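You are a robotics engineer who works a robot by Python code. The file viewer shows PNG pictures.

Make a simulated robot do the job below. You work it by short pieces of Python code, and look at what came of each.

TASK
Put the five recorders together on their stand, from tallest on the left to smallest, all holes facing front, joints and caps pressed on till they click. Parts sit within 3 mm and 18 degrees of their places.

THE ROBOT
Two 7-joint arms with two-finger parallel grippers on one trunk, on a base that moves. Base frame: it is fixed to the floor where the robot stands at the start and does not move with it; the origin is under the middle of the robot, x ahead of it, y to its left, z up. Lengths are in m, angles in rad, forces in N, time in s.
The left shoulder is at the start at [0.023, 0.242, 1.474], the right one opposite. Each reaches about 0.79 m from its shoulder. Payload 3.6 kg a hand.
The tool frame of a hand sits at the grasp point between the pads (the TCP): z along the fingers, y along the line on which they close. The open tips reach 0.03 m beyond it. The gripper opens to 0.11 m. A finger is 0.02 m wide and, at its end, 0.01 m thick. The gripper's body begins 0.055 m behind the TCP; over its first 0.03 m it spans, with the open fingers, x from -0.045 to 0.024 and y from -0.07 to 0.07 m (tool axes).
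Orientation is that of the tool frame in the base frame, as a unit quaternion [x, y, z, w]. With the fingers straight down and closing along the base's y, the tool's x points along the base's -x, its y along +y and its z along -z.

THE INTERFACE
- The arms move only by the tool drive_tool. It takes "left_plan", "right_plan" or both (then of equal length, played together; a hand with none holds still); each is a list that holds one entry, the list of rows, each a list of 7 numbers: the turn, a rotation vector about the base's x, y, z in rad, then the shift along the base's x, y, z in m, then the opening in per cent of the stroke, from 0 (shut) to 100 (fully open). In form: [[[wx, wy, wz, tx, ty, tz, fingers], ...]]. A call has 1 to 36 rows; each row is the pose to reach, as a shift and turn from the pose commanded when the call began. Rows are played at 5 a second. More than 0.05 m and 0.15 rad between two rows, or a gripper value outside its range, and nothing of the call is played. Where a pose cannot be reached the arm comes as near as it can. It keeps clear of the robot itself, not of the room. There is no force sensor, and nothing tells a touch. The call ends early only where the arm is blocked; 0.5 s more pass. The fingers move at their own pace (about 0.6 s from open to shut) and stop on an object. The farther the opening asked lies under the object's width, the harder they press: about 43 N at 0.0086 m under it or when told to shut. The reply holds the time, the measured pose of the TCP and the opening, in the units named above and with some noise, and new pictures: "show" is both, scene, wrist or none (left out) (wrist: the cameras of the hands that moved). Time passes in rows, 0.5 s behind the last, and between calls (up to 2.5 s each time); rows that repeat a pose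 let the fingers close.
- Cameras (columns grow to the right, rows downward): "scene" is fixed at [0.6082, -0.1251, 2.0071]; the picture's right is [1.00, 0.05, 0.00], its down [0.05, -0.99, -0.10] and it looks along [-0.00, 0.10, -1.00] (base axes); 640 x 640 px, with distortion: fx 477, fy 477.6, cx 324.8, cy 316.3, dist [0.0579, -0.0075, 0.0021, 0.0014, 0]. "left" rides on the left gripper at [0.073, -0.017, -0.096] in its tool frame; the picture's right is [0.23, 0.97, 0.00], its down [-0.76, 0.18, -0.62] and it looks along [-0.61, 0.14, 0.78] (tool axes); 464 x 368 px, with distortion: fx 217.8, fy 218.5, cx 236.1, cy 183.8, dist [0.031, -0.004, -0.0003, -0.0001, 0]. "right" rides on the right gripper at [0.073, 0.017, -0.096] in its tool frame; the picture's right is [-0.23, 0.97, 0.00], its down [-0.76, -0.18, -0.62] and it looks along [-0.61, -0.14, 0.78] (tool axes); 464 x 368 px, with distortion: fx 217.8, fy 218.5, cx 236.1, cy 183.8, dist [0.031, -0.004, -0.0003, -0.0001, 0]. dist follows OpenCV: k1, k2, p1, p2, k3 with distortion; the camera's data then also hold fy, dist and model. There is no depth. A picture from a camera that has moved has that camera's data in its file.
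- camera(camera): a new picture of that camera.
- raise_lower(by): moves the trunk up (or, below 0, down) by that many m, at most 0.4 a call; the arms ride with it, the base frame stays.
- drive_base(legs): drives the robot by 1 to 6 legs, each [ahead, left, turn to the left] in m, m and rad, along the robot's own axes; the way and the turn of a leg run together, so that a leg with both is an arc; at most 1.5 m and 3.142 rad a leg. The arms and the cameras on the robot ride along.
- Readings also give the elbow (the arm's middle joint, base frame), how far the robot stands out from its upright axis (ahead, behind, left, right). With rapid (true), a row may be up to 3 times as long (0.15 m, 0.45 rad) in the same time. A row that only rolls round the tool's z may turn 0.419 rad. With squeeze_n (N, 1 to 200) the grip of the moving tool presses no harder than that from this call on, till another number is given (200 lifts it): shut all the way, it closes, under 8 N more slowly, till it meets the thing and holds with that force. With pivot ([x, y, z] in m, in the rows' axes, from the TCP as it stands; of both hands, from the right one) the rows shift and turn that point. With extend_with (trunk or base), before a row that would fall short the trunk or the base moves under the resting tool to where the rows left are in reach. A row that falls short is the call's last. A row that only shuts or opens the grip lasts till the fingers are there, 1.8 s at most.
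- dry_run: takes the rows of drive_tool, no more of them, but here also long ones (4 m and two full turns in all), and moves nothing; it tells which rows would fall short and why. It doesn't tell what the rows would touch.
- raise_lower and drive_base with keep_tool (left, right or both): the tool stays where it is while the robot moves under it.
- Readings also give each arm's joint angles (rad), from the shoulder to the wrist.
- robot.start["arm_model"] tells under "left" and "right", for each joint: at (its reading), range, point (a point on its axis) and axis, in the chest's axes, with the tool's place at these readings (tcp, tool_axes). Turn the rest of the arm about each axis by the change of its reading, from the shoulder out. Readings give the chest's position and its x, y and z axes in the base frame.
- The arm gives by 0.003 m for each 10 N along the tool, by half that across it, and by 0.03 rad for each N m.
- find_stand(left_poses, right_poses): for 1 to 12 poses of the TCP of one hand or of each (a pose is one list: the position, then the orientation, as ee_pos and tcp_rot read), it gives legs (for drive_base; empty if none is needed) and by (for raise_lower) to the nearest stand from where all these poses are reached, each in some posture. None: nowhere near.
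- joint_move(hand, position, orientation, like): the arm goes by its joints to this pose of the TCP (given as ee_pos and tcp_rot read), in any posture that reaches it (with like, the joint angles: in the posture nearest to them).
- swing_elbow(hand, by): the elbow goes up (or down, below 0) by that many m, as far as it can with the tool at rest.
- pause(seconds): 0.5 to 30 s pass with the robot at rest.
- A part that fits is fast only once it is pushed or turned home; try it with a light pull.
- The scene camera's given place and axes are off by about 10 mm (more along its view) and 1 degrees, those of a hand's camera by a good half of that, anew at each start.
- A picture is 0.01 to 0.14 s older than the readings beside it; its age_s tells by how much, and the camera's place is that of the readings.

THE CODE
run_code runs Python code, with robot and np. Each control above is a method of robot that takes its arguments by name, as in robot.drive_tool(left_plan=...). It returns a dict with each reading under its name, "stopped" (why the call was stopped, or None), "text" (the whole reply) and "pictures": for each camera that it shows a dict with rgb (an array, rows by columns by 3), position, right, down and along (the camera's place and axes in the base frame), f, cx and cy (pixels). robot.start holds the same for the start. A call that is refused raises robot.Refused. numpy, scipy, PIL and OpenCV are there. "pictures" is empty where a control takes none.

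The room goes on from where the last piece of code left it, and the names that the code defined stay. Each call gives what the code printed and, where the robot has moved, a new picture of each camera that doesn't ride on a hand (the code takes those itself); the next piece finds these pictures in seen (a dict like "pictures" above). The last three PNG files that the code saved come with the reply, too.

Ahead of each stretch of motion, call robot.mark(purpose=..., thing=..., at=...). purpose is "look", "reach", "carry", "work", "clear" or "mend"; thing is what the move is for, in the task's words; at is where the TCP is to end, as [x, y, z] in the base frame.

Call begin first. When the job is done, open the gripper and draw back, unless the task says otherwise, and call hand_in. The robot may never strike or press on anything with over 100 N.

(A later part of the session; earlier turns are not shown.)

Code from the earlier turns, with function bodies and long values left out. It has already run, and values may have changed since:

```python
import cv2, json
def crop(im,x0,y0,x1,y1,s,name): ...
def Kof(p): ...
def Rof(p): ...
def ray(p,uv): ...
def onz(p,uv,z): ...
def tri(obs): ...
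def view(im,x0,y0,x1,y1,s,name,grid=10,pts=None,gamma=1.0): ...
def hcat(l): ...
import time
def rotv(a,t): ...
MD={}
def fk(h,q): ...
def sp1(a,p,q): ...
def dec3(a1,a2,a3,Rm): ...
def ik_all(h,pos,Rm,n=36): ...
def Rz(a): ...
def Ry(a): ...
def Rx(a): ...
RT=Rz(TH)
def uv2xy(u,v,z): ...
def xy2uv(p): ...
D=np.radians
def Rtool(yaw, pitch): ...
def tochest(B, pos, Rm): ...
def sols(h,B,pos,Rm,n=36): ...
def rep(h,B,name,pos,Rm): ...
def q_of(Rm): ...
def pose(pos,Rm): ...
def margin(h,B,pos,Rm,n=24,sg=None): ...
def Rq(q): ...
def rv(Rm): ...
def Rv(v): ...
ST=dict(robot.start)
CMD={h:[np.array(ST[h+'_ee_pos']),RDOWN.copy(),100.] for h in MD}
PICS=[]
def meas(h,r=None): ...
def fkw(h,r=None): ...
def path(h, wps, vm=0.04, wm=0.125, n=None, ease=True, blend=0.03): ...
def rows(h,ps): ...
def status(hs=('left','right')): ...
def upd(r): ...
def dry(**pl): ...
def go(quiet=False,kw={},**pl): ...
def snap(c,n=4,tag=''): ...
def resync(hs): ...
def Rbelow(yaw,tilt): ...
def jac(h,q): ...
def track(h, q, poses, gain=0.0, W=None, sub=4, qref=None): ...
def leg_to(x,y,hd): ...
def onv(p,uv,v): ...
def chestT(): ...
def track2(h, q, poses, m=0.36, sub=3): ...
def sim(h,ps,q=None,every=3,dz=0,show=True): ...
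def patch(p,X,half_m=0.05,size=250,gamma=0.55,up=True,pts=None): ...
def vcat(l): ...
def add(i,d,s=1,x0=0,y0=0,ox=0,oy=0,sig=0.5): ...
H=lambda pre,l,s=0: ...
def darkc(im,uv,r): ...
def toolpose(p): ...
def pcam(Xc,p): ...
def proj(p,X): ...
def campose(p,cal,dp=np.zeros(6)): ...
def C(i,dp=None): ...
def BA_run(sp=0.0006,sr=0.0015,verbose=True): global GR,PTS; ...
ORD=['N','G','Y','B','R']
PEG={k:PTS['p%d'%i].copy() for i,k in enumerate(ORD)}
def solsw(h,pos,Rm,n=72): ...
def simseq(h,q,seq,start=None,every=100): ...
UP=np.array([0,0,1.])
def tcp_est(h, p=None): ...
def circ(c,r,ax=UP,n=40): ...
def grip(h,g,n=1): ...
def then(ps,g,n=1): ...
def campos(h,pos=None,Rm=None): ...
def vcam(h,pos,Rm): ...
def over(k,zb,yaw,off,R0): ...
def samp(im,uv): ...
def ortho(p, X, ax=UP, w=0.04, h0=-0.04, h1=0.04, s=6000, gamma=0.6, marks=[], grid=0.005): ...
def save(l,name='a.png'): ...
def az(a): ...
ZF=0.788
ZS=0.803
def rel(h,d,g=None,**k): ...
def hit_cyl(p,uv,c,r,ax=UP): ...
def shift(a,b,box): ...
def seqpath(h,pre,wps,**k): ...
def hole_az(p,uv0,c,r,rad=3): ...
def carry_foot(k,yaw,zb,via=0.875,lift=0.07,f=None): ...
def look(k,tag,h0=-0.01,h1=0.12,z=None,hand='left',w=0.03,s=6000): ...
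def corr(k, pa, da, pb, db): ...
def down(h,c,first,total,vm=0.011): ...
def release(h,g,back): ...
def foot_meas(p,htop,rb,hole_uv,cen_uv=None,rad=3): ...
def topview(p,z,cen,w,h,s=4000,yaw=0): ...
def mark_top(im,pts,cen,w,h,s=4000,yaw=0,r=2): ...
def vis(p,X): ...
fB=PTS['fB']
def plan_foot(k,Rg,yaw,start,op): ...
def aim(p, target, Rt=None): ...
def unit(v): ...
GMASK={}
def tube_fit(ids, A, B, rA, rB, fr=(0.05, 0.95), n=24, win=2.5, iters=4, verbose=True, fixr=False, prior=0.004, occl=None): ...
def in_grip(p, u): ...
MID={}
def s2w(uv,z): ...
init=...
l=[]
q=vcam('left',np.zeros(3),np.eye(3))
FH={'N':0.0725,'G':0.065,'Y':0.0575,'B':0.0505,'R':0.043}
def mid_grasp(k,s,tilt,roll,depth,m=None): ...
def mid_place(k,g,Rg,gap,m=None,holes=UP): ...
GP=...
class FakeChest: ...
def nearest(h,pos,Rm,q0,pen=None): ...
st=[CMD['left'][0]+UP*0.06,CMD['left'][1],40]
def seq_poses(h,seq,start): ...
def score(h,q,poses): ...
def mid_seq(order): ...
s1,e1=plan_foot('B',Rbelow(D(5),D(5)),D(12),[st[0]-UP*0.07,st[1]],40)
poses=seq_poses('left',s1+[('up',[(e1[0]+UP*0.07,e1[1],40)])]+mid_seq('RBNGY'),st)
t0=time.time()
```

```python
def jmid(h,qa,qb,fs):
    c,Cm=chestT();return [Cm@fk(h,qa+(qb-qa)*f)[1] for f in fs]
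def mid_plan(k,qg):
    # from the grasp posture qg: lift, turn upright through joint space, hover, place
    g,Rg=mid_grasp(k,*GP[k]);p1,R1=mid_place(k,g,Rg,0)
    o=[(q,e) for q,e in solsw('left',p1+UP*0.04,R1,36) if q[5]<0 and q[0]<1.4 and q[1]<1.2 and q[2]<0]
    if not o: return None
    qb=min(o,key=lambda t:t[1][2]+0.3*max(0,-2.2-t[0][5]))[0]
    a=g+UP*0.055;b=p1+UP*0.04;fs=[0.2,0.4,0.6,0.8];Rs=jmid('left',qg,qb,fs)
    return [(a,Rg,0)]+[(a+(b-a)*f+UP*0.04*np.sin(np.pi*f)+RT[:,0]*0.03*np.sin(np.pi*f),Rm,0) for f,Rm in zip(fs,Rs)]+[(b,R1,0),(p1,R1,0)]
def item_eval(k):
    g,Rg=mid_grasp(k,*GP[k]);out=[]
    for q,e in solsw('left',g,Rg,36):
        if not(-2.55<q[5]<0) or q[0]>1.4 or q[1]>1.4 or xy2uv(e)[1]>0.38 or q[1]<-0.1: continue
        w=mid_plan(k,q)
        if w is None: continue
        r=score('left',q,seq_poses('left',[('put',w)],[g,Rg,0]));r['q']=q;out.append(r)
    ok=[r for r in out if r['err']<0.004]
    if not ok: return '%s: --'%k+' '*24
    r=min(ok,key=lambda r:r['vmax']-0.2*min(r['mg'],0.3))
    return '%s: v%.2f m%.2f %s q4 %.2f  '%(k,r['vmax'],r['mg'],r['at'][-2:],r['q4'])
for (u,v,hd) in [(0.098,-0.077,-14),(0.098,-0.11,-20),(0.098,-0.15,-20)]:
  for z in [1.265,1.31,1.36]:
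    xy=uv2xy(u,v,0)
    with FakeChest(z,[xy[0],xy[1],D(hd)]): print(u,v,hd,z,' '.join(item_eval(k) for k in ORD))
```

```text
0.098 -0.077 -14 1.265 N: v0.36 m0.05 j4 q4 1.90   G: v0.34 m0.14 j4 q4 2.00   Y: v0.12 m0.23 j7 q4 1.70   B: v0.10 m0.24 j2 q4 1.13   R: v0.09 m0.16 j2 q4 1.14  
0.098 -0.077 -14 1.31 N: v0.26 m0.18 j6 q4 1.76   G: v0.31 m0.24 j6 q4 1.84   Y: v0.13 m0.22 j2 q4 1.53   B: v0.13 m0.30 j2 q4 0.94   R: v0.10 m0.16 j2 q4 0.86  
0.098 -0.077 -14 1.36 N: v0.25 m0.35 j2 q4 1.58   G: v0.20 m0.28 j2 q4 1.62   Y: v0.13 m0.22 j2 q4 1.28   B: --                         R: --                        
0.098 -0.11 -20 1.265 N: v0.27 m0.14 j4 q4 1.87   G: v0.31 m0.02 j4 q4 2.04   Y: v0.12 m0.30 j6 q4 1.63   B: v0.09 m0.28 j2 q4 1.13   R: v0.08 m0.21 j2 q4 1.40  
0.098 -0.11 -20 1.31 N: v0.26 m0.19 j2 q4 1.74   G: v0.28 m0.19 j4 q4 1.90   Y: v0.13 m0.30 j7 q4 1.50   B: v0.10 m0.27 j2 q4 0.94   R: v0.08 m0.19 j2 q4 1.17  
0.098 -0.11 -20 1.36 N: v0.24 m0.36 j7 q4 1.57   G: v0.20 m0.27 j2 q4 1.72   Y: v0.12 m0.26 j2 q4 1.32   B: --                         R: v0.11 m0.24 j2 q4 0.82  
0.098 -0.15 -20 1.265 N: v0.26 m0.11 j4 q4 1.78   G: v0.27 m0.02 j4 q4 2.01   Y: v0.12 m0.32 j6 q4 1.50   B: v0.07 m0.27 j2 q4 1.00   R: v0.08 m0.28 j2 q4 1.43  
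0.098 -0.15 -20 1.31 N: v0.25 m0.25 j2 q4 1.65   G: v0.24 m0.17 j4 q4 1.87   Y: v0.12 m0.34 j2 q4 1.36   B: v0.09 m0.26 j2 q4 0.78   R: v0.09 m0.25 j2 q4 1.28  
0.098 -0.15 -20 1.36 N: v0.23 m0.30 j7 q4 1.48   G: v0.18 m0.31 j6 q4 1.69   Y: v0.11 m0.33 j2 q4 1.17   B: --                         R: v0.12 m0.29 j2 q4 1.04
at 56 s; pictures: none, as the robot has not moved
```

```python
def pick_q(h,pos,Rm,qnear,q7=None,n=48):
    o=solsw(h,pos,Rm,n);rng=MD[h]['rng'];best=None
    for q,e in o:
        if q[5]>0 or q[0]>1.5 or q[1]>1.5: continue
        if q7 is not None and abs(q[6]-q7)>2: continue
        mg=np.minimum(q-rng[:,0],rng[:,1]-q)
        c=np.sum((q[:4]-qnear[:4])**2)+0.05*np.sum((q[4:]-qnear[4:])**2)+20*np.sum(np.maximum(0,0.36-mg[[0,1,2,4,5,6]])**2)
        if best is None or c<best[0]: best=(c,q)
    return None if best is None else best[1]
def via_joint(h,qa,qb,a,b,g0,g1,up=0.03,out=0.03,fs=(0.2,0.4,0.6,0.8)):
    Rs=jmid(h,qa,qb,fs)
    return [(a+(b-a)*f+(UP*up+RT[:,0]*out)*np.sin(np.pi*f),Rm,g0+(g1-g0)*f) for f,Rm in zip(fs,Rs)]
def run_seq(order,q,cur,verbose=True):
    res=[]
    def do(name,w):
        nonlocal q,cur
        ps=seq_poses('left',[(name,w)],cur);r=score('left',q,ps);q=r['Q'][-1];cur=ps[-1][1];res.append(r)
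        if verbose: print('%-7s n%2d'%(name,len(ps)),' '.join('%5.2f'%x for x in q),'v %.2f z %.2f mg %.2f %s err %.3f'%(r['vmax'],r['zmin'],r['mg'],r['at'][-2:],r['err']))
    for k in order:
        if k=='f':
            Rg=RBF;g=fB-Rg[:,2]*0.008;off=g-np.r_[fB[:2],ZF];a,Ra=over('B',0.885,D(12),off,Rg);b,_=over('B',ZS,D(12),off,Rg)
            qb=pick_q('left',g+UP*0.05,Rg,q)
            do('pickf',via_joint('left',q,qb,cur[0],g+UP*0.05,40,40,up=0.02,out=0.04)+[(g+UP*0.05,Rg,40),(g,Rg,40)])
            do('putf',[(g+UP*0.05,Rg,0),(uv2xy(0.61,0.02,0.93),Rg,0),(a,Ra,0),(b,Ra,0)]);do('up',[(b+UP*0.06,Ra,40)]);continue
        g,Rg=mid_grasp(k,*GP[k]);p1,R1=mid_place(k,g,Rg,0)
        qb=pick_q('left',g+UP*0.05,Rg,q,q7=2.2 if k=='B' else None)
        do('pick'+k,via_joint('left',q,qb,cur[0],g+UP*0.05,40,40,up=0.05)+[(g+UP*0.05,Rg,40),(g,Rg,40)])
        qb=pick_q('left',p1+UP*0.04,R1,q)
        do('put'+k,[(g+UP*0.05,Rg,0)]+via_joint('left',q,qb,g+UP*0.05,p1+UP*0.04,0,0,up=0.04)+[(p1+UP*0.04,R1,0),(p1,R1,0)])
        do('back',[(p1-R1[:,2]*0.04,R1,40)])
    return res
RBF=Rbelow(D(5),D(5))
with FakeChest(1.32):
    o=[(q,e) for q,e in solsw('left',st[0],st[1],48) if -2.52<q[5]<0 and q[1]>0.1 and q[1]<1.3 and q[0]<1.5]
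    q0=min(o,key=lambda t:t[1][2])[0];print(q0)
    run_seq('fRBYGN',q0,st);
```

```text
[ 0.0302  0.1021 -0.0831  2.1285  0.8432 -2.3867  1.5094]
pickf   n 7 -0.36  0.26  0.36  2.00  0.98 -1.92  0.75 v 0.25 z 1.01 mg 0.35 j6 err 0.000
putf    n15  0.50 -0.04 -0.54  1.29  0.78 -2.01  1.74 v 0.25 z 1.01 mg 0.25 j2 err 0.000
up      n 2  0.49 -0.09 -0.45  1.46  0.89 -2.33  1.86 v 0.03 z 1.05 mg 0.31 j2 err 0.000
pickR   n16 -0.07  0.53  0.52  1.31  1.02 -1.52  0.24 v 0.29 z 1.03 mg 0.08 j6 err 0.000
putR    n29  0.86 -0.26 -2.05  0.78  0.59 -2.08 -0.17 v 0.29 z 1.05 mg 0.04 j6 err 0.000
back    n 1  0.80 -0.25 -1.97  0.89  0.60 -2.26 -0.11 v -0.05 z 1.09 mg 0.15 j2 err 0.000
pickB   n37  0.60  0.47  0.58  0.66  0.29 -1.53  1.76 v 0.20 z 1.03 mg 0.23 j2 err 0.000
putB    n38  0.70  0.09 -1.69  1.30  0.27 -2.30 -0.29 v 0.19 z 1.03 mg 0.39 j6 err 0.000
back    n 1  0.62  0.07 -1.65  1.37  0.26 -2.43 -0.27 v 0.05 z 1.05 mg 0.43 j6 err 0.000
pickY   n22 -0.00  0.32  0.79  1.40  0.78 -2.20 -2.77 v 0.23 z 1.01 mg 0.09 j6 err 0.000
putY    n20  0.11  0.02 -0.84  1.48 -0.71 -1.79 -0.96 v 0.22 z 1.01 mg 0.26 j6 err 0.000
back    n 2  0.05 -0.02 -0.87  1.53 -0.75 -1.86 -0.96 v 0.09 z 1.01 mg 0.38 j2 err 0.000
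pickG   n16  0.11 -0.11  0.58  1.70  0.81 -2.50 -2.36 v 0.10 z 1.01 mg 0.10 j6 err 0.000
putG    n19  0.05  0.39 -0.96  1.80 -0.57 -1.73 -0.97 v 0.21 z 1.01 mg 0.11 j6 err 0.000
back    n 2 -0.02  0.36 -0.99  1.87 -0.62 -1.81 -0.97 v 0.21 z 1.02 mg 0.64 j4 err 0.000
pickN   n16 -0.15  0.40  0.43  1.60  1.28 -2.29 -2.29 v 0.28 z 1.02 mg 0.00 j6 err 0.004
putN    n18  0.24  0.70 -1.29  1.96 -0.22 -2.05 -0.60 v 0.30 z 1.04 mg 0.20 j6 err 0.000
back    n 2  0.15  0.68 -1.29  2.03 -0.26 -2.16 -0.59 v 0.27 z 1.06 mg 0.48 j4 err 0.000
at 56 s; pictures: none, as the robot has not moved
```

```python
robot.mark(purpose='clear',thing='brown foot joint',at=(CMD['left'][0]+UP*0.06).tolist())
go(left=release('left',46,UP*0.005),quiet=True)
r=robot.raise_lower(by=0.056,keep_tool='right');upd(r);print(r['text'])
pL=snap('left',4,'raised');pR=snap('right',4,'raised')
for h,p in [('left',pL),('right',pR)]:
    t,Rm=tcp_est(h,p);print(h,t-CMD[h][0],rv(Rm@CMD[h][1].T));CMD[h][0],CMD[h][1]=t,Rm;p['cmd']=[t.copy(),Rm.copy(),CMD[h][2]]
status()
for q,e in solsw('left',*CMD['left'][:2],n=36):
    if q[5]<0 and q[1]<1.4 and q[0]<1.5: print(np.round(q,2),np.round(xy2uv(e),3))
```

```text
time_s: 58.4
left_ee_pos: [0.5314, 0.1074, 0.941]
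left_tcp_rot: [-0.146, 0.98, 0.017, 0.132]
left_width: 0.0506
left_joint angles: [0.41, 0.836, -0.815, 2.124, 1.225, -2.012, 2.129]
left_elbow: [0.3554, 0.3529, 1.1149]
right_ee_pos: [0.4855, -0.3156, 0.9472]
right_tcp_rot: [-0.561, 0.734, 0.234, 0.303]
right_width: 0.1102
right_joint angles: [0.56, 0.754, -0.808, 1.646, 1.929, -1.295, -0.763]
right_elbow: [0.1742, -0.5289, 1.1135]
trunk travel left (down, up): [-0.433, 0.33]
robot x, y, heading: [0.1108, -0.0574, -0.244]
stands out: [0.495, 0.289, 0.534, 0.519]
chest position: [0.1296, -0.0636, 1.3192]
chest axes: [[0.9688, -0.2417, -0.0554], [0.242, 0.9703, 0.0], [0.0538, -0.0134, 0.9985]]
left [ 0.0007 -0.0006  0.0563] [-0.0031 -0.0074  0.0051]
right [ 0.0014 -0.0005 -0.0015] [0.0062 0.0035 0.0019]
left pos [0.5314 0.1074 0.941 ] err mm [-0.   0.3  0.4] rot err [-0.     0.001 -0.   ] w 0.0506 
   q [0.41, 0.836, -0.815, 2.124, 1.225, -2.012, 2.129] elbow uv [0.415 0.28  1.115]
right pos [ 0.4855 -0.3156  0.9472] err mm [ 0.8 -0.3 -1.8] rot err [-0.001 -0.    -0.   ] w 0.1102 
   q [0.56, 0.754, -0.808, 1.646, 1.929, -1.295, -0.763] elbow uv [ 0.072 -0.552  1.114]
t 58.4 base [0.1108, -0.0574, -0.244] chest [0.1296, -0.0636, 1.3192]
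[ 0.03 -0.01 -0.01  2.12  0.73 -2.36  1.37] [0.253 0.114 1.006]
[ 0.04  0.14 -0.1   2.12  0.88 -2.38  1.55] [0.273 0.152 1.008]
[ 0.06  0.29 -0.2   2.12  0.99 -2.37  1.71] [0.296 0.186 1.017]
[ 0.1   0.43 -0.31  2.12  1.08 -2.33  1.84] [0.322 0.217 1.032]
[ 0.16  0.56 -0.44  2.12  1.15 -2.25  1.95] [0.35  0.243 1.052]
[ 0.25  0.69 -0.58  2.12  1.19 -2.16  2.03] [0.379 0.264 1.077]
[ 0.37  0.81 -0.76  2.12  1.22 -2.04  2.11] [0.407 0.278 1.106]
[ 0.55  0.9  -0.99  2.12  1.24 -1.92  2.17] [0.435 0.285 1.138]
[ 0.77  0.96 -1.26  2.12  1.24 -1.79  2.24] [0.461 0.285 1.172]
[ 1.03  0.99 -1.57  2.12  1.24 -1.65  2.29] [0.484 0.278 1.208]
[ 1.29  0.96 -1.88  2.12  1.23 -1.51  2.35] [0.505 0.265 1.243]
[ 0.05 -0.3   0.18  2.12  0.41 -2.22  0.97] [0.224 0.034 1.019]
[ 0.03 -0.15  0.09  2.12  0.58 -2.3   1.17] [0.236 0.074 1.009]
at 58 s; pictures: scene
```

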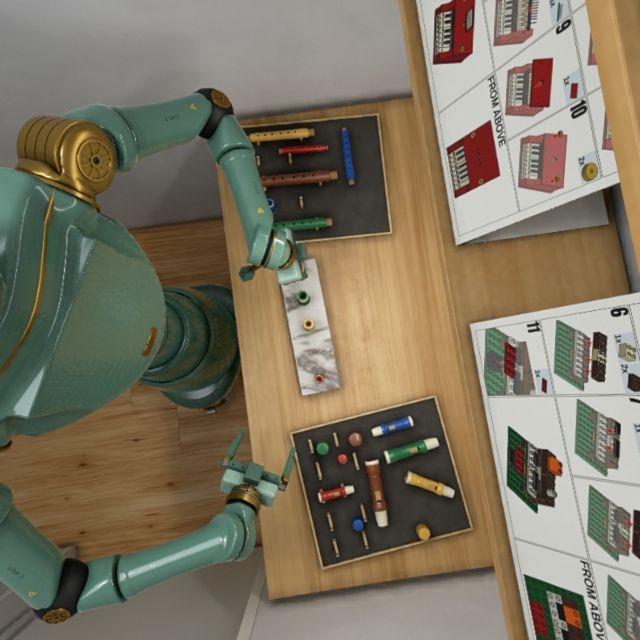

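```python
def jpath(h,qa,qb,n=10,show=True):
    c,Cm=chestT();out=[]
    for f in np.linspace(0,1,n+1):
        t,Rm,P,A=fk(h,qa+(qb-qa)*f);out.append((Cm@t+c,Cm@Rm,P@Cm.T+c))
        if show: print('%.1f tcp'%f,np.round(xy2uv(out[-1][0]),3),'z',np.round(xy2uv(out[-1][1][:,2]),2),'x',np.round(xy2uv(out[-1][1][:,0]),2),'elb',np.round(xy2uv(out[-1][2][3]),2),'wr',np.round(xy2uv(out[-1][2][5]),2))
    return out
RBF=Rbelow(D(0),D(10));gB=fB-RBF[:,2]*0.008;hv=gB+UP*0.045
qn=np.array(ST['left_joint angles']);qb=pick_q('left',hv,RBF,np.array([-0.36,0.2,0.3,2.0,0.98,-1.92,0.75]));print(qb)
jpath('left',qn,qb);
```

```text
[-0.4155  0.2838  0.4088  2.1649  1.0666 -1.9739  0.7265]
0.0 tcp [0.541 0.007 0.941] z [ 0.26  0.02 -0.96] x [-0.96 -0.1  -0.26] elb [0.41 0.28 1.11] wr [0.49 0.   1.12]
0.1 tcp [ 0.54  -0.003  0.943] z [ 0.25 -0.03 -0.97] x [-0.97 -0.05 -0.25] elb [0.4  0.28 1.1 ] wr [0.49 0.   1.13]
0.2 tcp [ 0.541 -0.006  0.944] z [ 0.24 -0.08 -0.97] x [-0.97  0.   -0.24] elb [0.38 0.27 1.08] wr [0.49 0.01 1.13]
0.3 tcp [ 0.541 -0.003  0.944] z [ 0.23 -0.12 -0.96] x [-0.97  0.04 -0.24] elb [0.36 0.27 1.07] wr [0.5  0.02 1.13]
0.4 tcp [0.542 0.007 0.941] z [ 0.23 -0.15 -0.96] x [-0.97  0.08 -0.24] elb [0.34 0.27 1.06] wr [0.5  0.03 1.12]
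0.5 tcp [0.542 0.023 0.936] z [ 0.23 -0.16 -0.96] x [-0.96  0.1  -0.24] elb [0.31 0.26 1.05] wr [0.5  0.05 1.12]
0.6 tcp [0.54  0.045 0.929] z [ 0.22 -0.16 -0.96] x [-0.96  0.12 -0.24] elb [0.29 0.26 1.04] wr [0.5  0.08 1.11]
0.7 tcp [0.534 0.074 0.92 ] z [ 0.22 -0.15 -0.96] x [-0.96  0.14 -0.24] elb [0.26 0.26 1.04] wr [0.49 0.1  1.1 ]
0.8 tcp [0.525 0.108 0.91 ] z [ 0.21 -0.12 -0.97] x [-0.96  0.15 -0.23] elb [0.23 0.26 1.04] wr [0.49 0.13 1.09]
0.9 tcp [0.51  0.147 0.9  ] z [ 0.19 -0.08 -0.98] x [-0.96  0.17 -0.21] elb [0.2  0.26 1.04] wr [0.47 0.16 1.09]
1.0 tcp [0.488 0.19  0.891] z [ 0.17 -0.03 -0.98] x [-0.97  0.18 -0.17] elb [0.18 0.26 1.04] wr [0.46 0.2  1.08]
at 58 s; pictures: none, as the robot has not moved
```

```python
def jmove(h,pos,Rm,like):
    r=robot.joint_move(hand=h,position=list(map(float,pos)),orientation=q_of(Rm),like=list(map(float,like)));upd(r)
    CMD[h][0],CMD[h][1]=np.array(pos,float),Rm.copy();status([h]);return r
robot.mark(purpose='reach',thing='blue foot joint',at=gB.tolist())
r=jmove('left',hv,RBF,qb)
pL=snap('left',6,'preB');print(pL['id'],(tcp_est('left',pL)[0]-CMD['left'][0])*1e3)
save([view(pL['rgb'],0,0,464,280,2,None,grid=20,gamma=0.7),ortho(C(pL),np.r_[fB[:2],ZF],w=0.025,h0=-0.03,h1=0.07,gamma=0.5)])
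```

```text
left pos [0.4437 0.2782 0.8899] err mm [-0.2  0.5 -1.5] rot err [-0.002  0.002 -0.   ] w 0.0506 
   q [-0.433, 0.316, 0.398, 2.162, 1.08, -1.951, 0.744] elbow uv [0.178 0.27  1.048]
t 60.7 base [0.1108, -0.0574, -0.244] chest [0.1294, -0.0635, 1.3194]
50 [ 0.0992  0.5863 -0.9634]
at 61 s; pictures: scene, a.png
```

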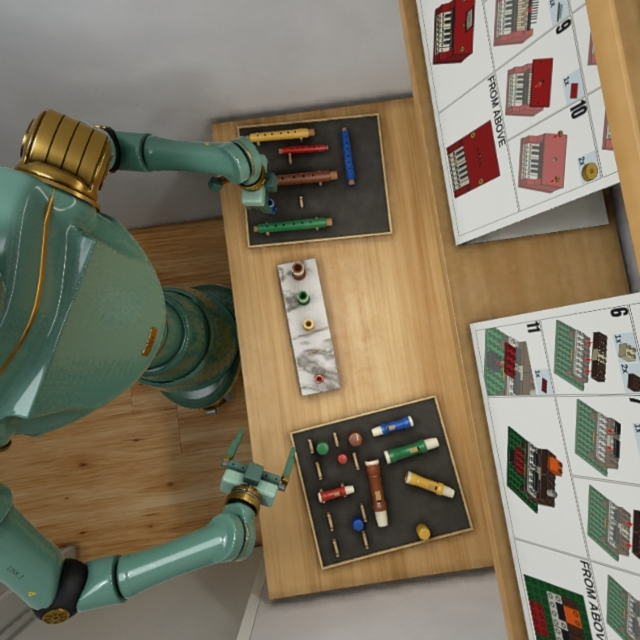

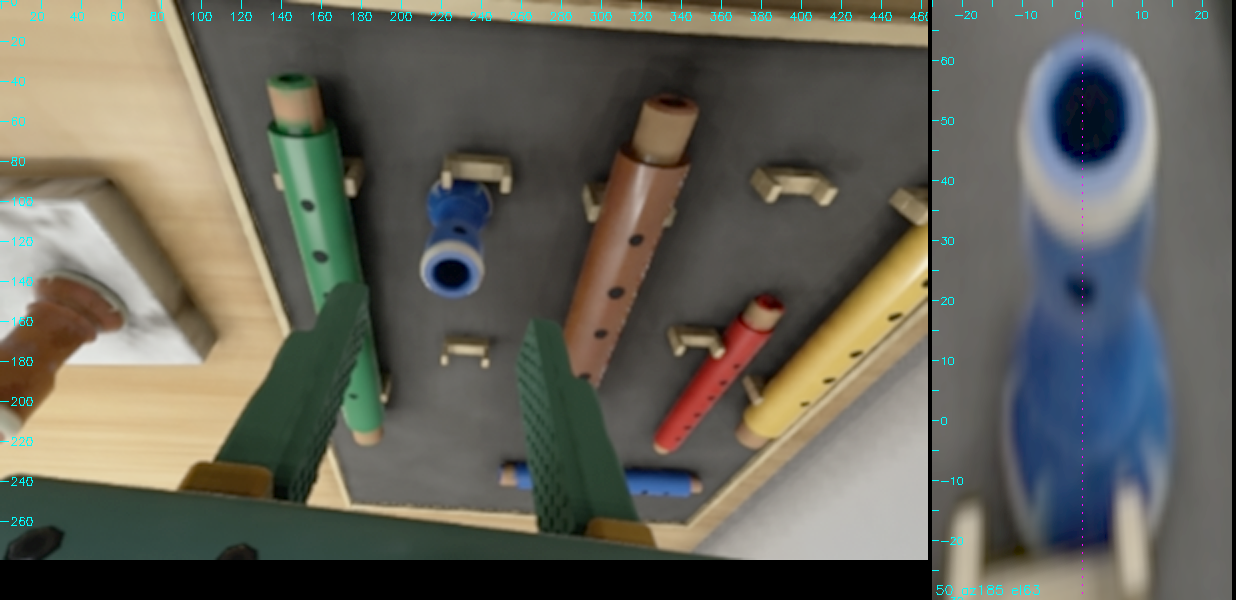

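```python
cB=onz(C(50),(225.2,135.5),ZF+0.0505)[0];print(cB,fB)
tp,_=aim(PICS[50],cB-RBF[:,2]*0.009)
go(left=then(then(path('left',[(tp,RBF,38)],vm=0.02),38),0))
pL=snap('left',6,'gripB');print(pL['id'],(tcp_est('left',pL)[0]-CMD['left'][0])*1e3)
save([view(pL['rgb'],180,90,270,210,6,None,gamma=0.5,grid=5),ortho(C(pL),np.r_[cB[:2],ZF],w=0.025,h0=-0.03,h1=0.07,s=6000,gamma=0.5)])
```

```text
[0.445  0.2766 0.8385] [0.4453 0.2777 0.8385]
left pos [0.4431 0.2767 0.8487] err mm [0.7 0.2 0.3] rot err [ 0.    -0.004 -0.002] w 0.0205 
   q [-0.435, 0.29, 0.347, 2.04, 0.939, -1.754, 0.623] elbow uv [0.17  0.261 1.044]
t 63.3 base [0.1108, -0.0574, -0.244] chest [0.1291, -0.0638, 1.3195]
51 [0.2832 0.6408 0.5117]
at 63 s; pictures: scene, a.png
```

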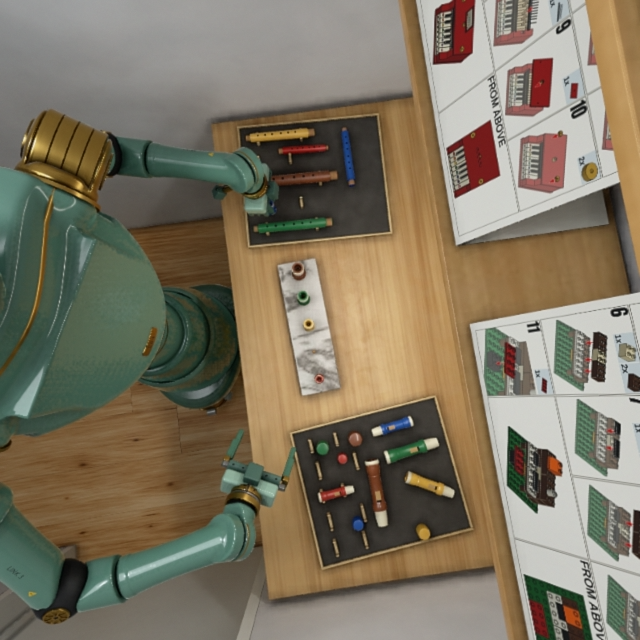

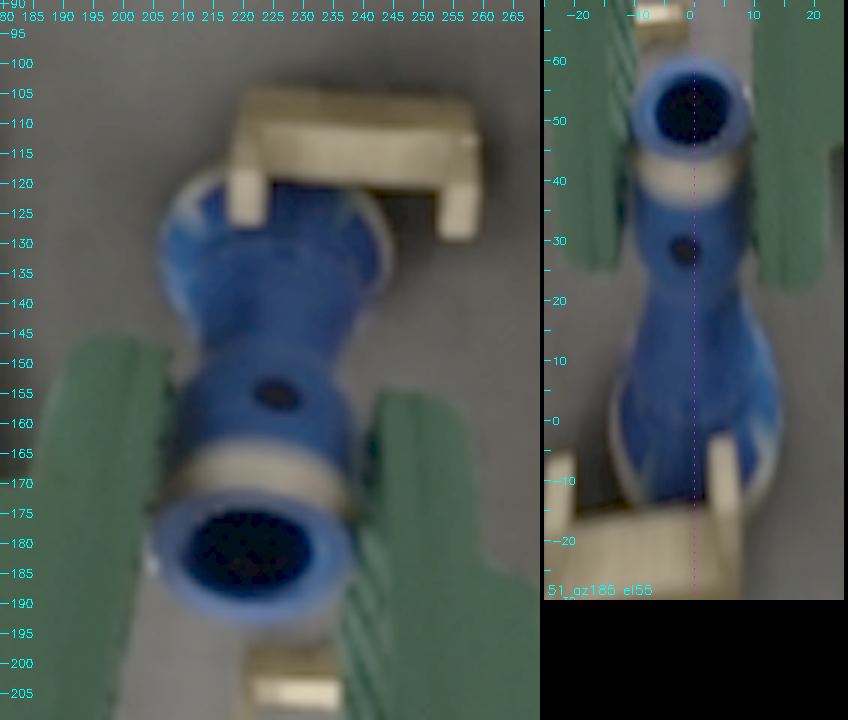

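```python
c,a,z,uv=foot_meas(51,ZF+0.0515,0.0102,(225.7,155),(220.8,181.8),rad=5);print(c,a,z)
g,R0=CMD['left'][0].copy(),CMD['left'][1].copy();off=toolpose(PICS[51])[0]-np.r_[c[:2],ZF];yaw=D(193-a)
a_,Ra=over('B',0.885,yaw,off,R0);b_,_=over('B',0.852,yaw,off,R0)
ps=path('left',[(g+UP*0.055,R0,0),(uv2xy(0.56,0.07,0.958),Rz(yaw*0.4)@R0,0),(uv2xy(0.56,-0.12,0.958),Ra,0),(a_,Ra,0),(b_,Ra,0)],blend=0.022)
for x in ps: x[2]=0
sim('left',ps,every=5)
d=dry(left=ps)
if 'every row' in d['text']:
    robot.mark(purpose='carry',thing='blue foot joint',at=ps[-1][0].tolist())
    go(left=ps);pL,pR=look('B','overB',h1=0.11,s=6500)
```

```text
[0.4453 0.2768 0.8395] 178.23463799799583 0.03933012844979855
 0 [-0.43  0.3   0.36  2.09  0.98 -1.83  0.67] elb [0.17 0.26 1.05] wr [0.45 0.19 1.05] err 0.000
 5 [ 0.03  0.24  0.11  2.13  1.24 -2.56  1.38] elb [0.29 0.19 1.02] wr [0.52 0.07 1.14] err 0.000
10 [ 0.4   0.14 -0.44  1.81  1.18 -2.56  1.98] elb [0.36 0.1  1.04] wr [ 0.53 -0.11  1.14] err 0.000
14 [ 0.54  0.05 -0.67  1.48  0.95 -2.2   1.92] elb [0.38 0.05 1.05] wr [ 0.52 -0.2   1.1 ] err 0.000
left elbow v 0.05..0.27  zmin 1.02  max dq 0.16
dry: every row is in reach
left pos [ 0.579  -0.0917  0.9133] err mm [ 1.6 -0.9  0.5] rot err [ 0.    -0.003 -0.   ] w 0.0205 
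   q [0.443, -0.094, -0.469, 1.482, 0.731, -2.21, 1.744] elbow uv [0.346 0.025 1.042]
t 66.8 base [0.1108, -0.0574, -0.244] chest [0.1306, -0.0642, 1.321]
pics 52 53 err [ 1.2303 -0.959   0.1361]
at 67 s; pictures: scene, a.png
```

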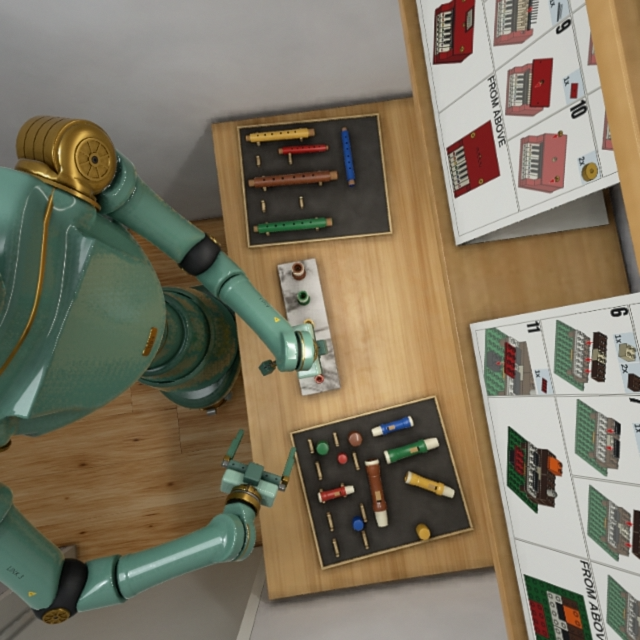

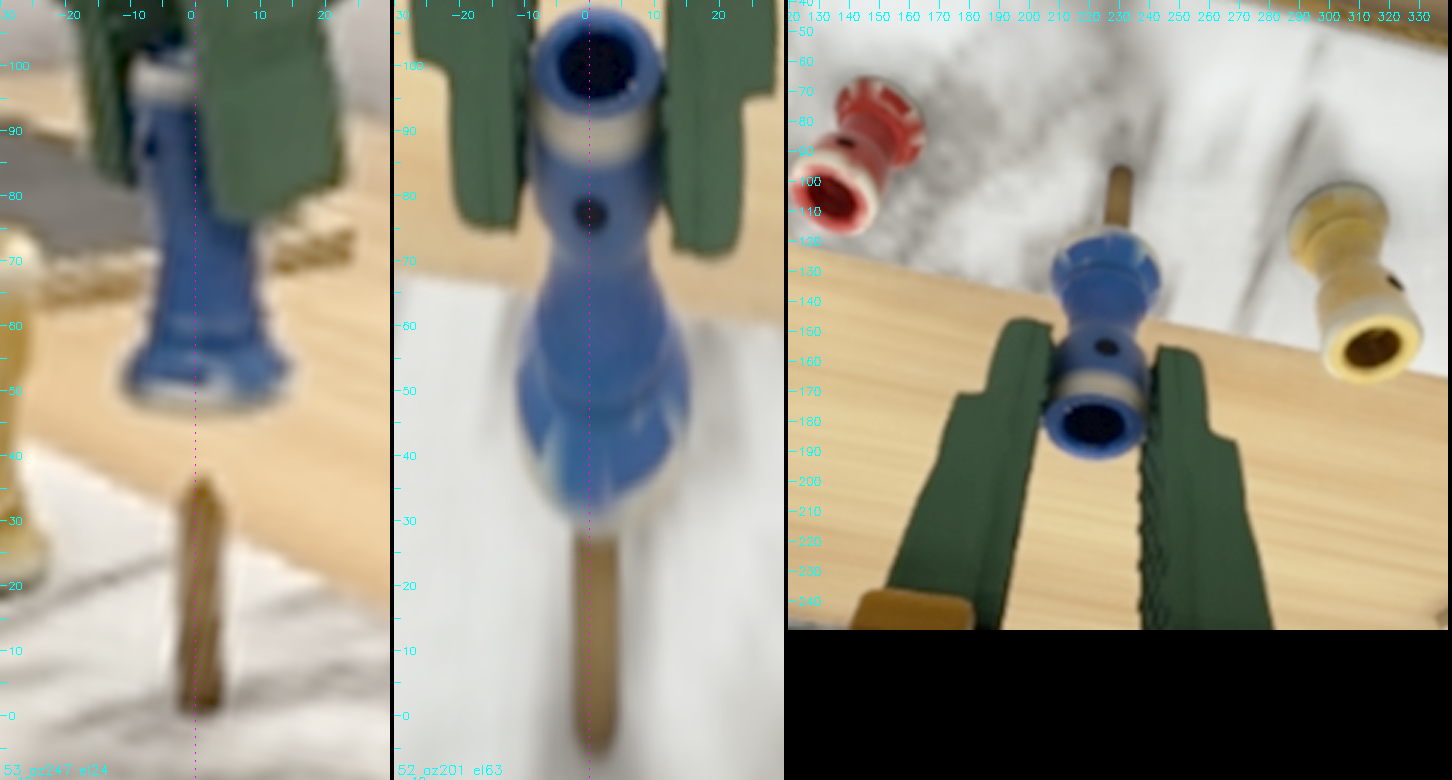

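```python
c=corr('B',pR,-1.1,pL,-1.0);print(c)
ps=down('left',c,0.008,0.0535,vm=0.012);ps=ps+[ps[-1]]
robot.mark(purpose='work',thing='blue foot joint',at=ps[-1][0].tolist())
go(left=ps);pL0=pL;pL,pR=look('B','setB',-0.03,0.07,s=7000)
print('foot in hand',shift(pL0['rgb'],pL['rgb'],(210,148,235,192)))
print(foot_meas(pL,ZS+0.0505,0.0102,(225.7,155),(220.8,181.8),rad=5))
print('yellow hole',hole_az(C(52),(322,133),np.r_[PEG['Y'][:2],ZS],0.011,rad=3),'red',hole_az(C(52),(139,87),np.r_[PEG['R'][:2],ZS],0.0092,rad=3))
```

```text
[-0.0009  0.0007  0.    ]
left pos [ 0.5763 -0.0915  0.8649] err mm [-0.2 -1.4  5.6] rot err [-0.001 -0.007 -0.004] w 0.0205 
   q [0.443, -0.044, -0.545, 1.347, 0.654, -1.967, 1.677] elbow uv [0.35  0.037 1.045]
t 68.2 base [0.1107, -0.0574, -0.244] chest [0.1282, -0.0635, 1.3206]
pics 54 55 err [ 0.2787 -0.9386  4.693 ]
foot in hand (array([-0.1463,  0.1126]), 0.9854959121134688)
(array([ 0.5808, -0.091 ,  0.8535]), np.float64(192.610321785865), np.float64(0.05311440013554666), array([225.8243, 155.3518]))
yellow hole (np.float64(185.80671662020046), np.float64(0.0440906097673725), array([321.6203, 133.7227])) red (np.float64(189.16474547208443), np.float64(0.03517514539999794), array([138.9176,  87.0948]))
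at 68 s; pictures: scene, a.png
```

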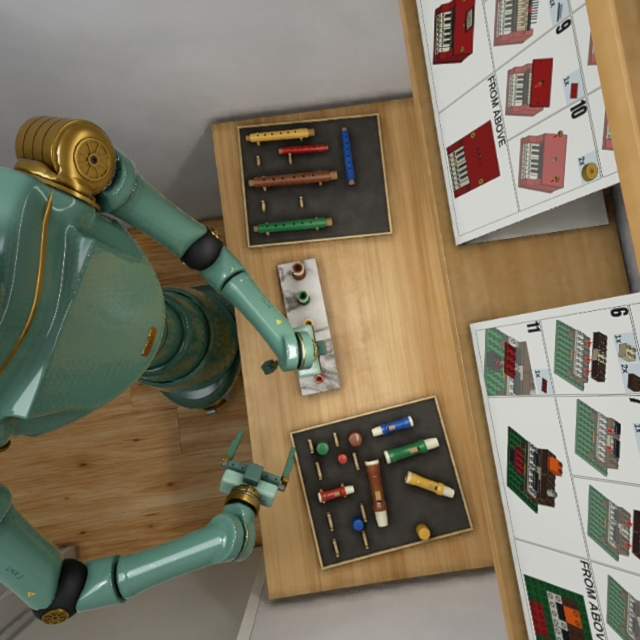

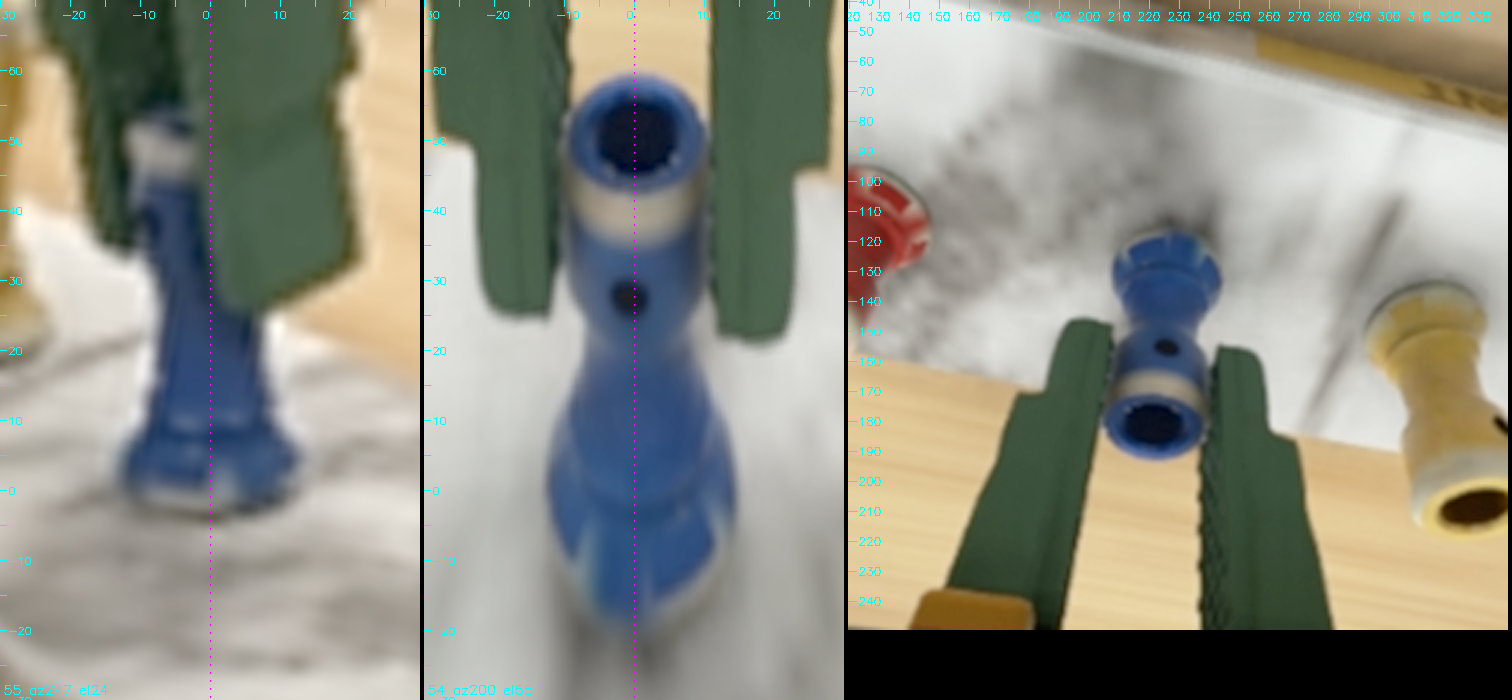

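```python
GP['R']=(0.025,D(12),0,0.024)
g,Rg=mid_grasp('R',*GP['R'])
pre=release('left',36,UP*0.005)
ps=seqpath('left',pre,[(pre[-1][0]+UP*0.065,pre[-1][1],36),(uv2xy(0.61,0.05,0.935),Rg,30),(g+UP*0.07,Rg,26),(g+UP*0.028,Rg,26)],vm=0.04,blend=0.03)
sim('left',ps,every=6)
d=dry(left=ps)
def mid_look(k,tag):
    pL=snap('left',6,tag);m=MID[k];print('pic',pL['id'],(tcp_est('left',pL)[0]-CMD['left'][0])*1e3)
    save([view(pL['rgb'],0,0,464,280,2,None,grid=20,gamma=0.7),ortho(C(pL),m['A'],m['B']-m['A'],w=0.035,h0=-0.025,h1=0.125,s=6000)]);return pL
if 'every row' in d['text']:
    robot.mark(purpose='reach',thing='red middle joint',at=g.tolist())
    go(left=ps);pL=mid_look('R','preMR')
```

```text
0 [ 0.45 -0.05 -0.54  1.34  0.66 -1.97  1.68] elb [0.35 0.04 1.04] wr [ 0.52 -0.2   1.05] err 0.000
 6 [ 0.37  0.03 -0.38  1.69  0.89 -2.35  1.71] elb [0.34 0.07 1.03] wr [ 0.53 -0.13  1.12] err 0.000
12 [ 0.09  0.49  0.01  1.89  1.15 -2.12  1.23] elb [0.33 0.24 1.05] wr [0.57 0.1  1.11] err 0.000
18 [-0.18  0.7   0.44  1.52  1.22 -1.65  0.51] elb [0.3  0.33 1.09] wr [0.58 0.33 1.07] err 0.000
20 [-0.14  0.67  0.41  1.37  1.15 -1.52  0.37] elb [0.3  0.32 1.08] wr [0.59 0.34 1.03] err 0.000
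left elbow v 0.03..0.33  zmin 1.03  max dq 0.17
dry: every row is in reach
left pos [0.5478 0.4484 0.8489] err mm [-1.9  0.8  1.3] rot err [-0.001 -0.002 -0.001] w 0.0297 
   q [-0.152, 0.654, 0.44, 1.389, 1.148, -1.538, 0.363] elbow uv [0.299 0.316 1.078]
t 73.1 base [0.1108, -0.0574, -0.244] chest [0.1305, -0.0635, 1.3203]
pic 56 [-2.1211  1.0268  0.6927]
at 73 s; pictures: scene, a.png
```

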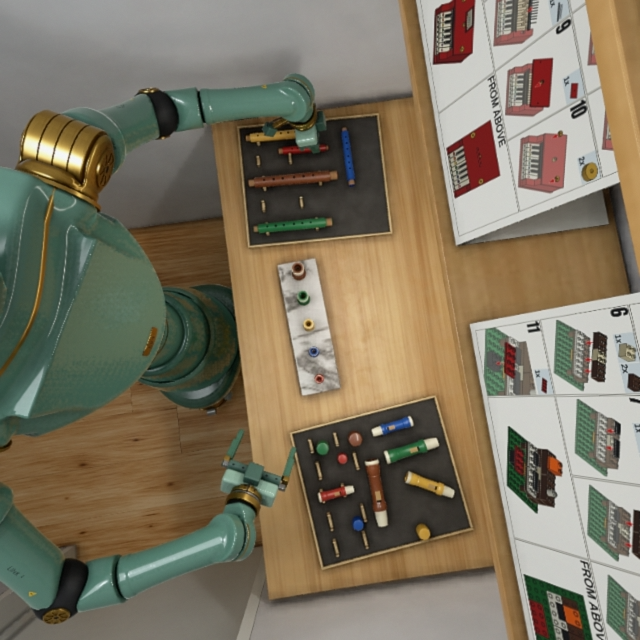

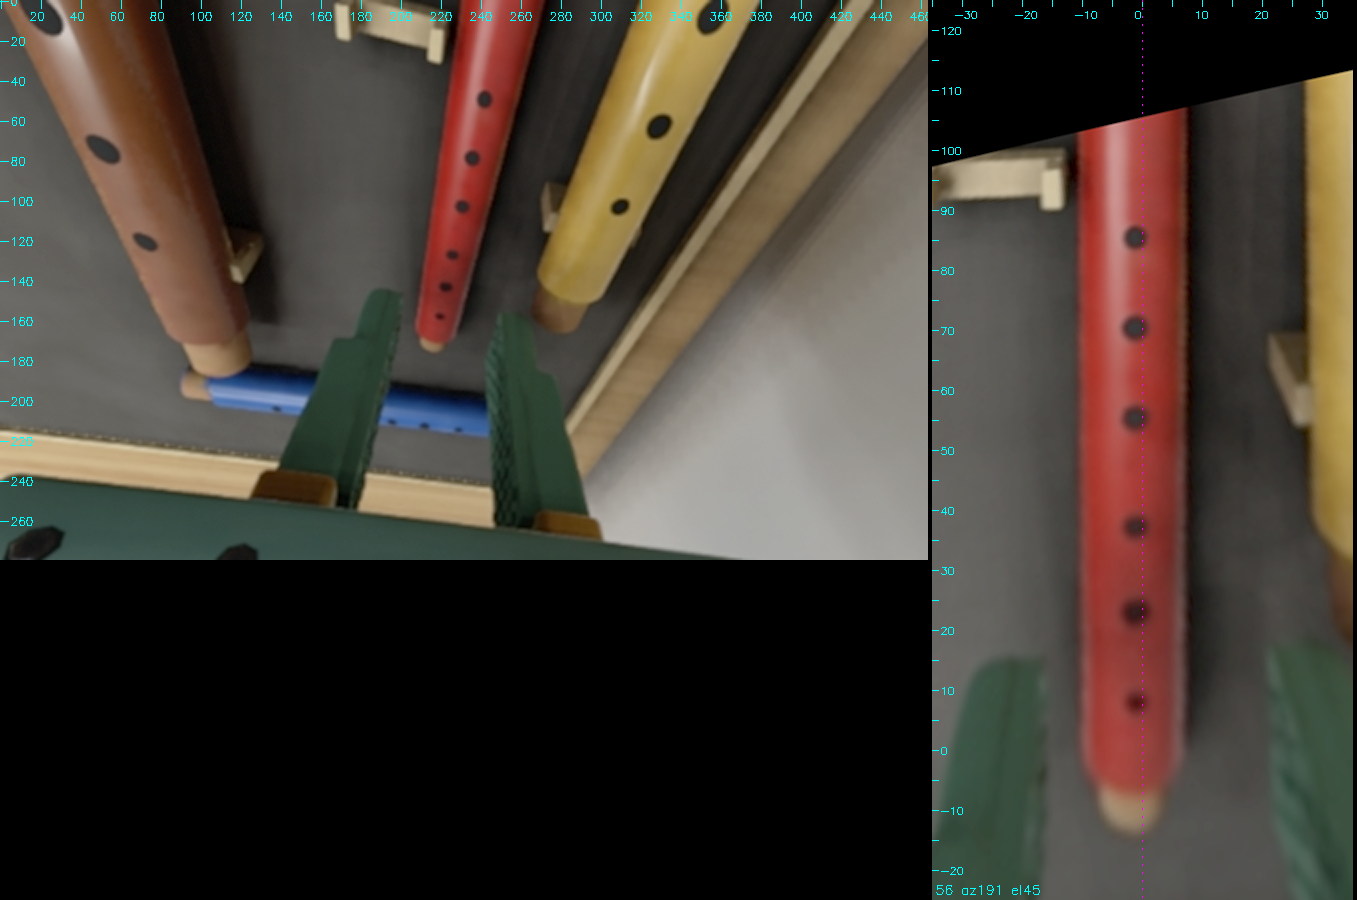

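```python
def shift_tube(m,p,dA,dB,ds,sB=0.1):
    ax=unit(m['B']-m['A']);r=unit(np.cross(m['A']-C(p)['position'],ax));L_=np.linalg.norm(m['B']-m['A'])
    m['A']=m['A']+r*dA*1e-3+ax*ds*1e-3;m['B']=m['B']+r*(dA+(dB-dA)*L_/sB)*1e-3+ax*ds*1e-3
shift_tube(MID['R'],56,-1.4,-1.4,2.5);MID['R']['A'][2]=0.7965;MID['R']['B'][2]=0.797
g,Rg=mid_grasp('R',*GP['R']);tp,tR=aim(PICS[56],g,Rg)
go(left=then(then(path('left',[(tp+UP*0.016,tR,26),(tp,tR,26)],vm=0.014,blend=0.004),26),0))
pL=mid_look('R','gripMR')
```

```text
left pos [0.5494 0.4444 0.8188] err mm [-0.  -0.8 -1.3] rot err [-0.002 -0.002 -0.003] w 0.0153 
   q [-0.108, 0.628, 0.394, 1.292, 1.089, -1.442, 0.298] elbow uv [0.304 0.306 1.072]
t 74.7 base [0.1108, -0.0574, -0.244] chest [0.1306, -0.0635, 1.3202]
pic 57 [-0.3889 -0.6736 -1.296 ]
at 75 s; pictures: scene, a.png
```

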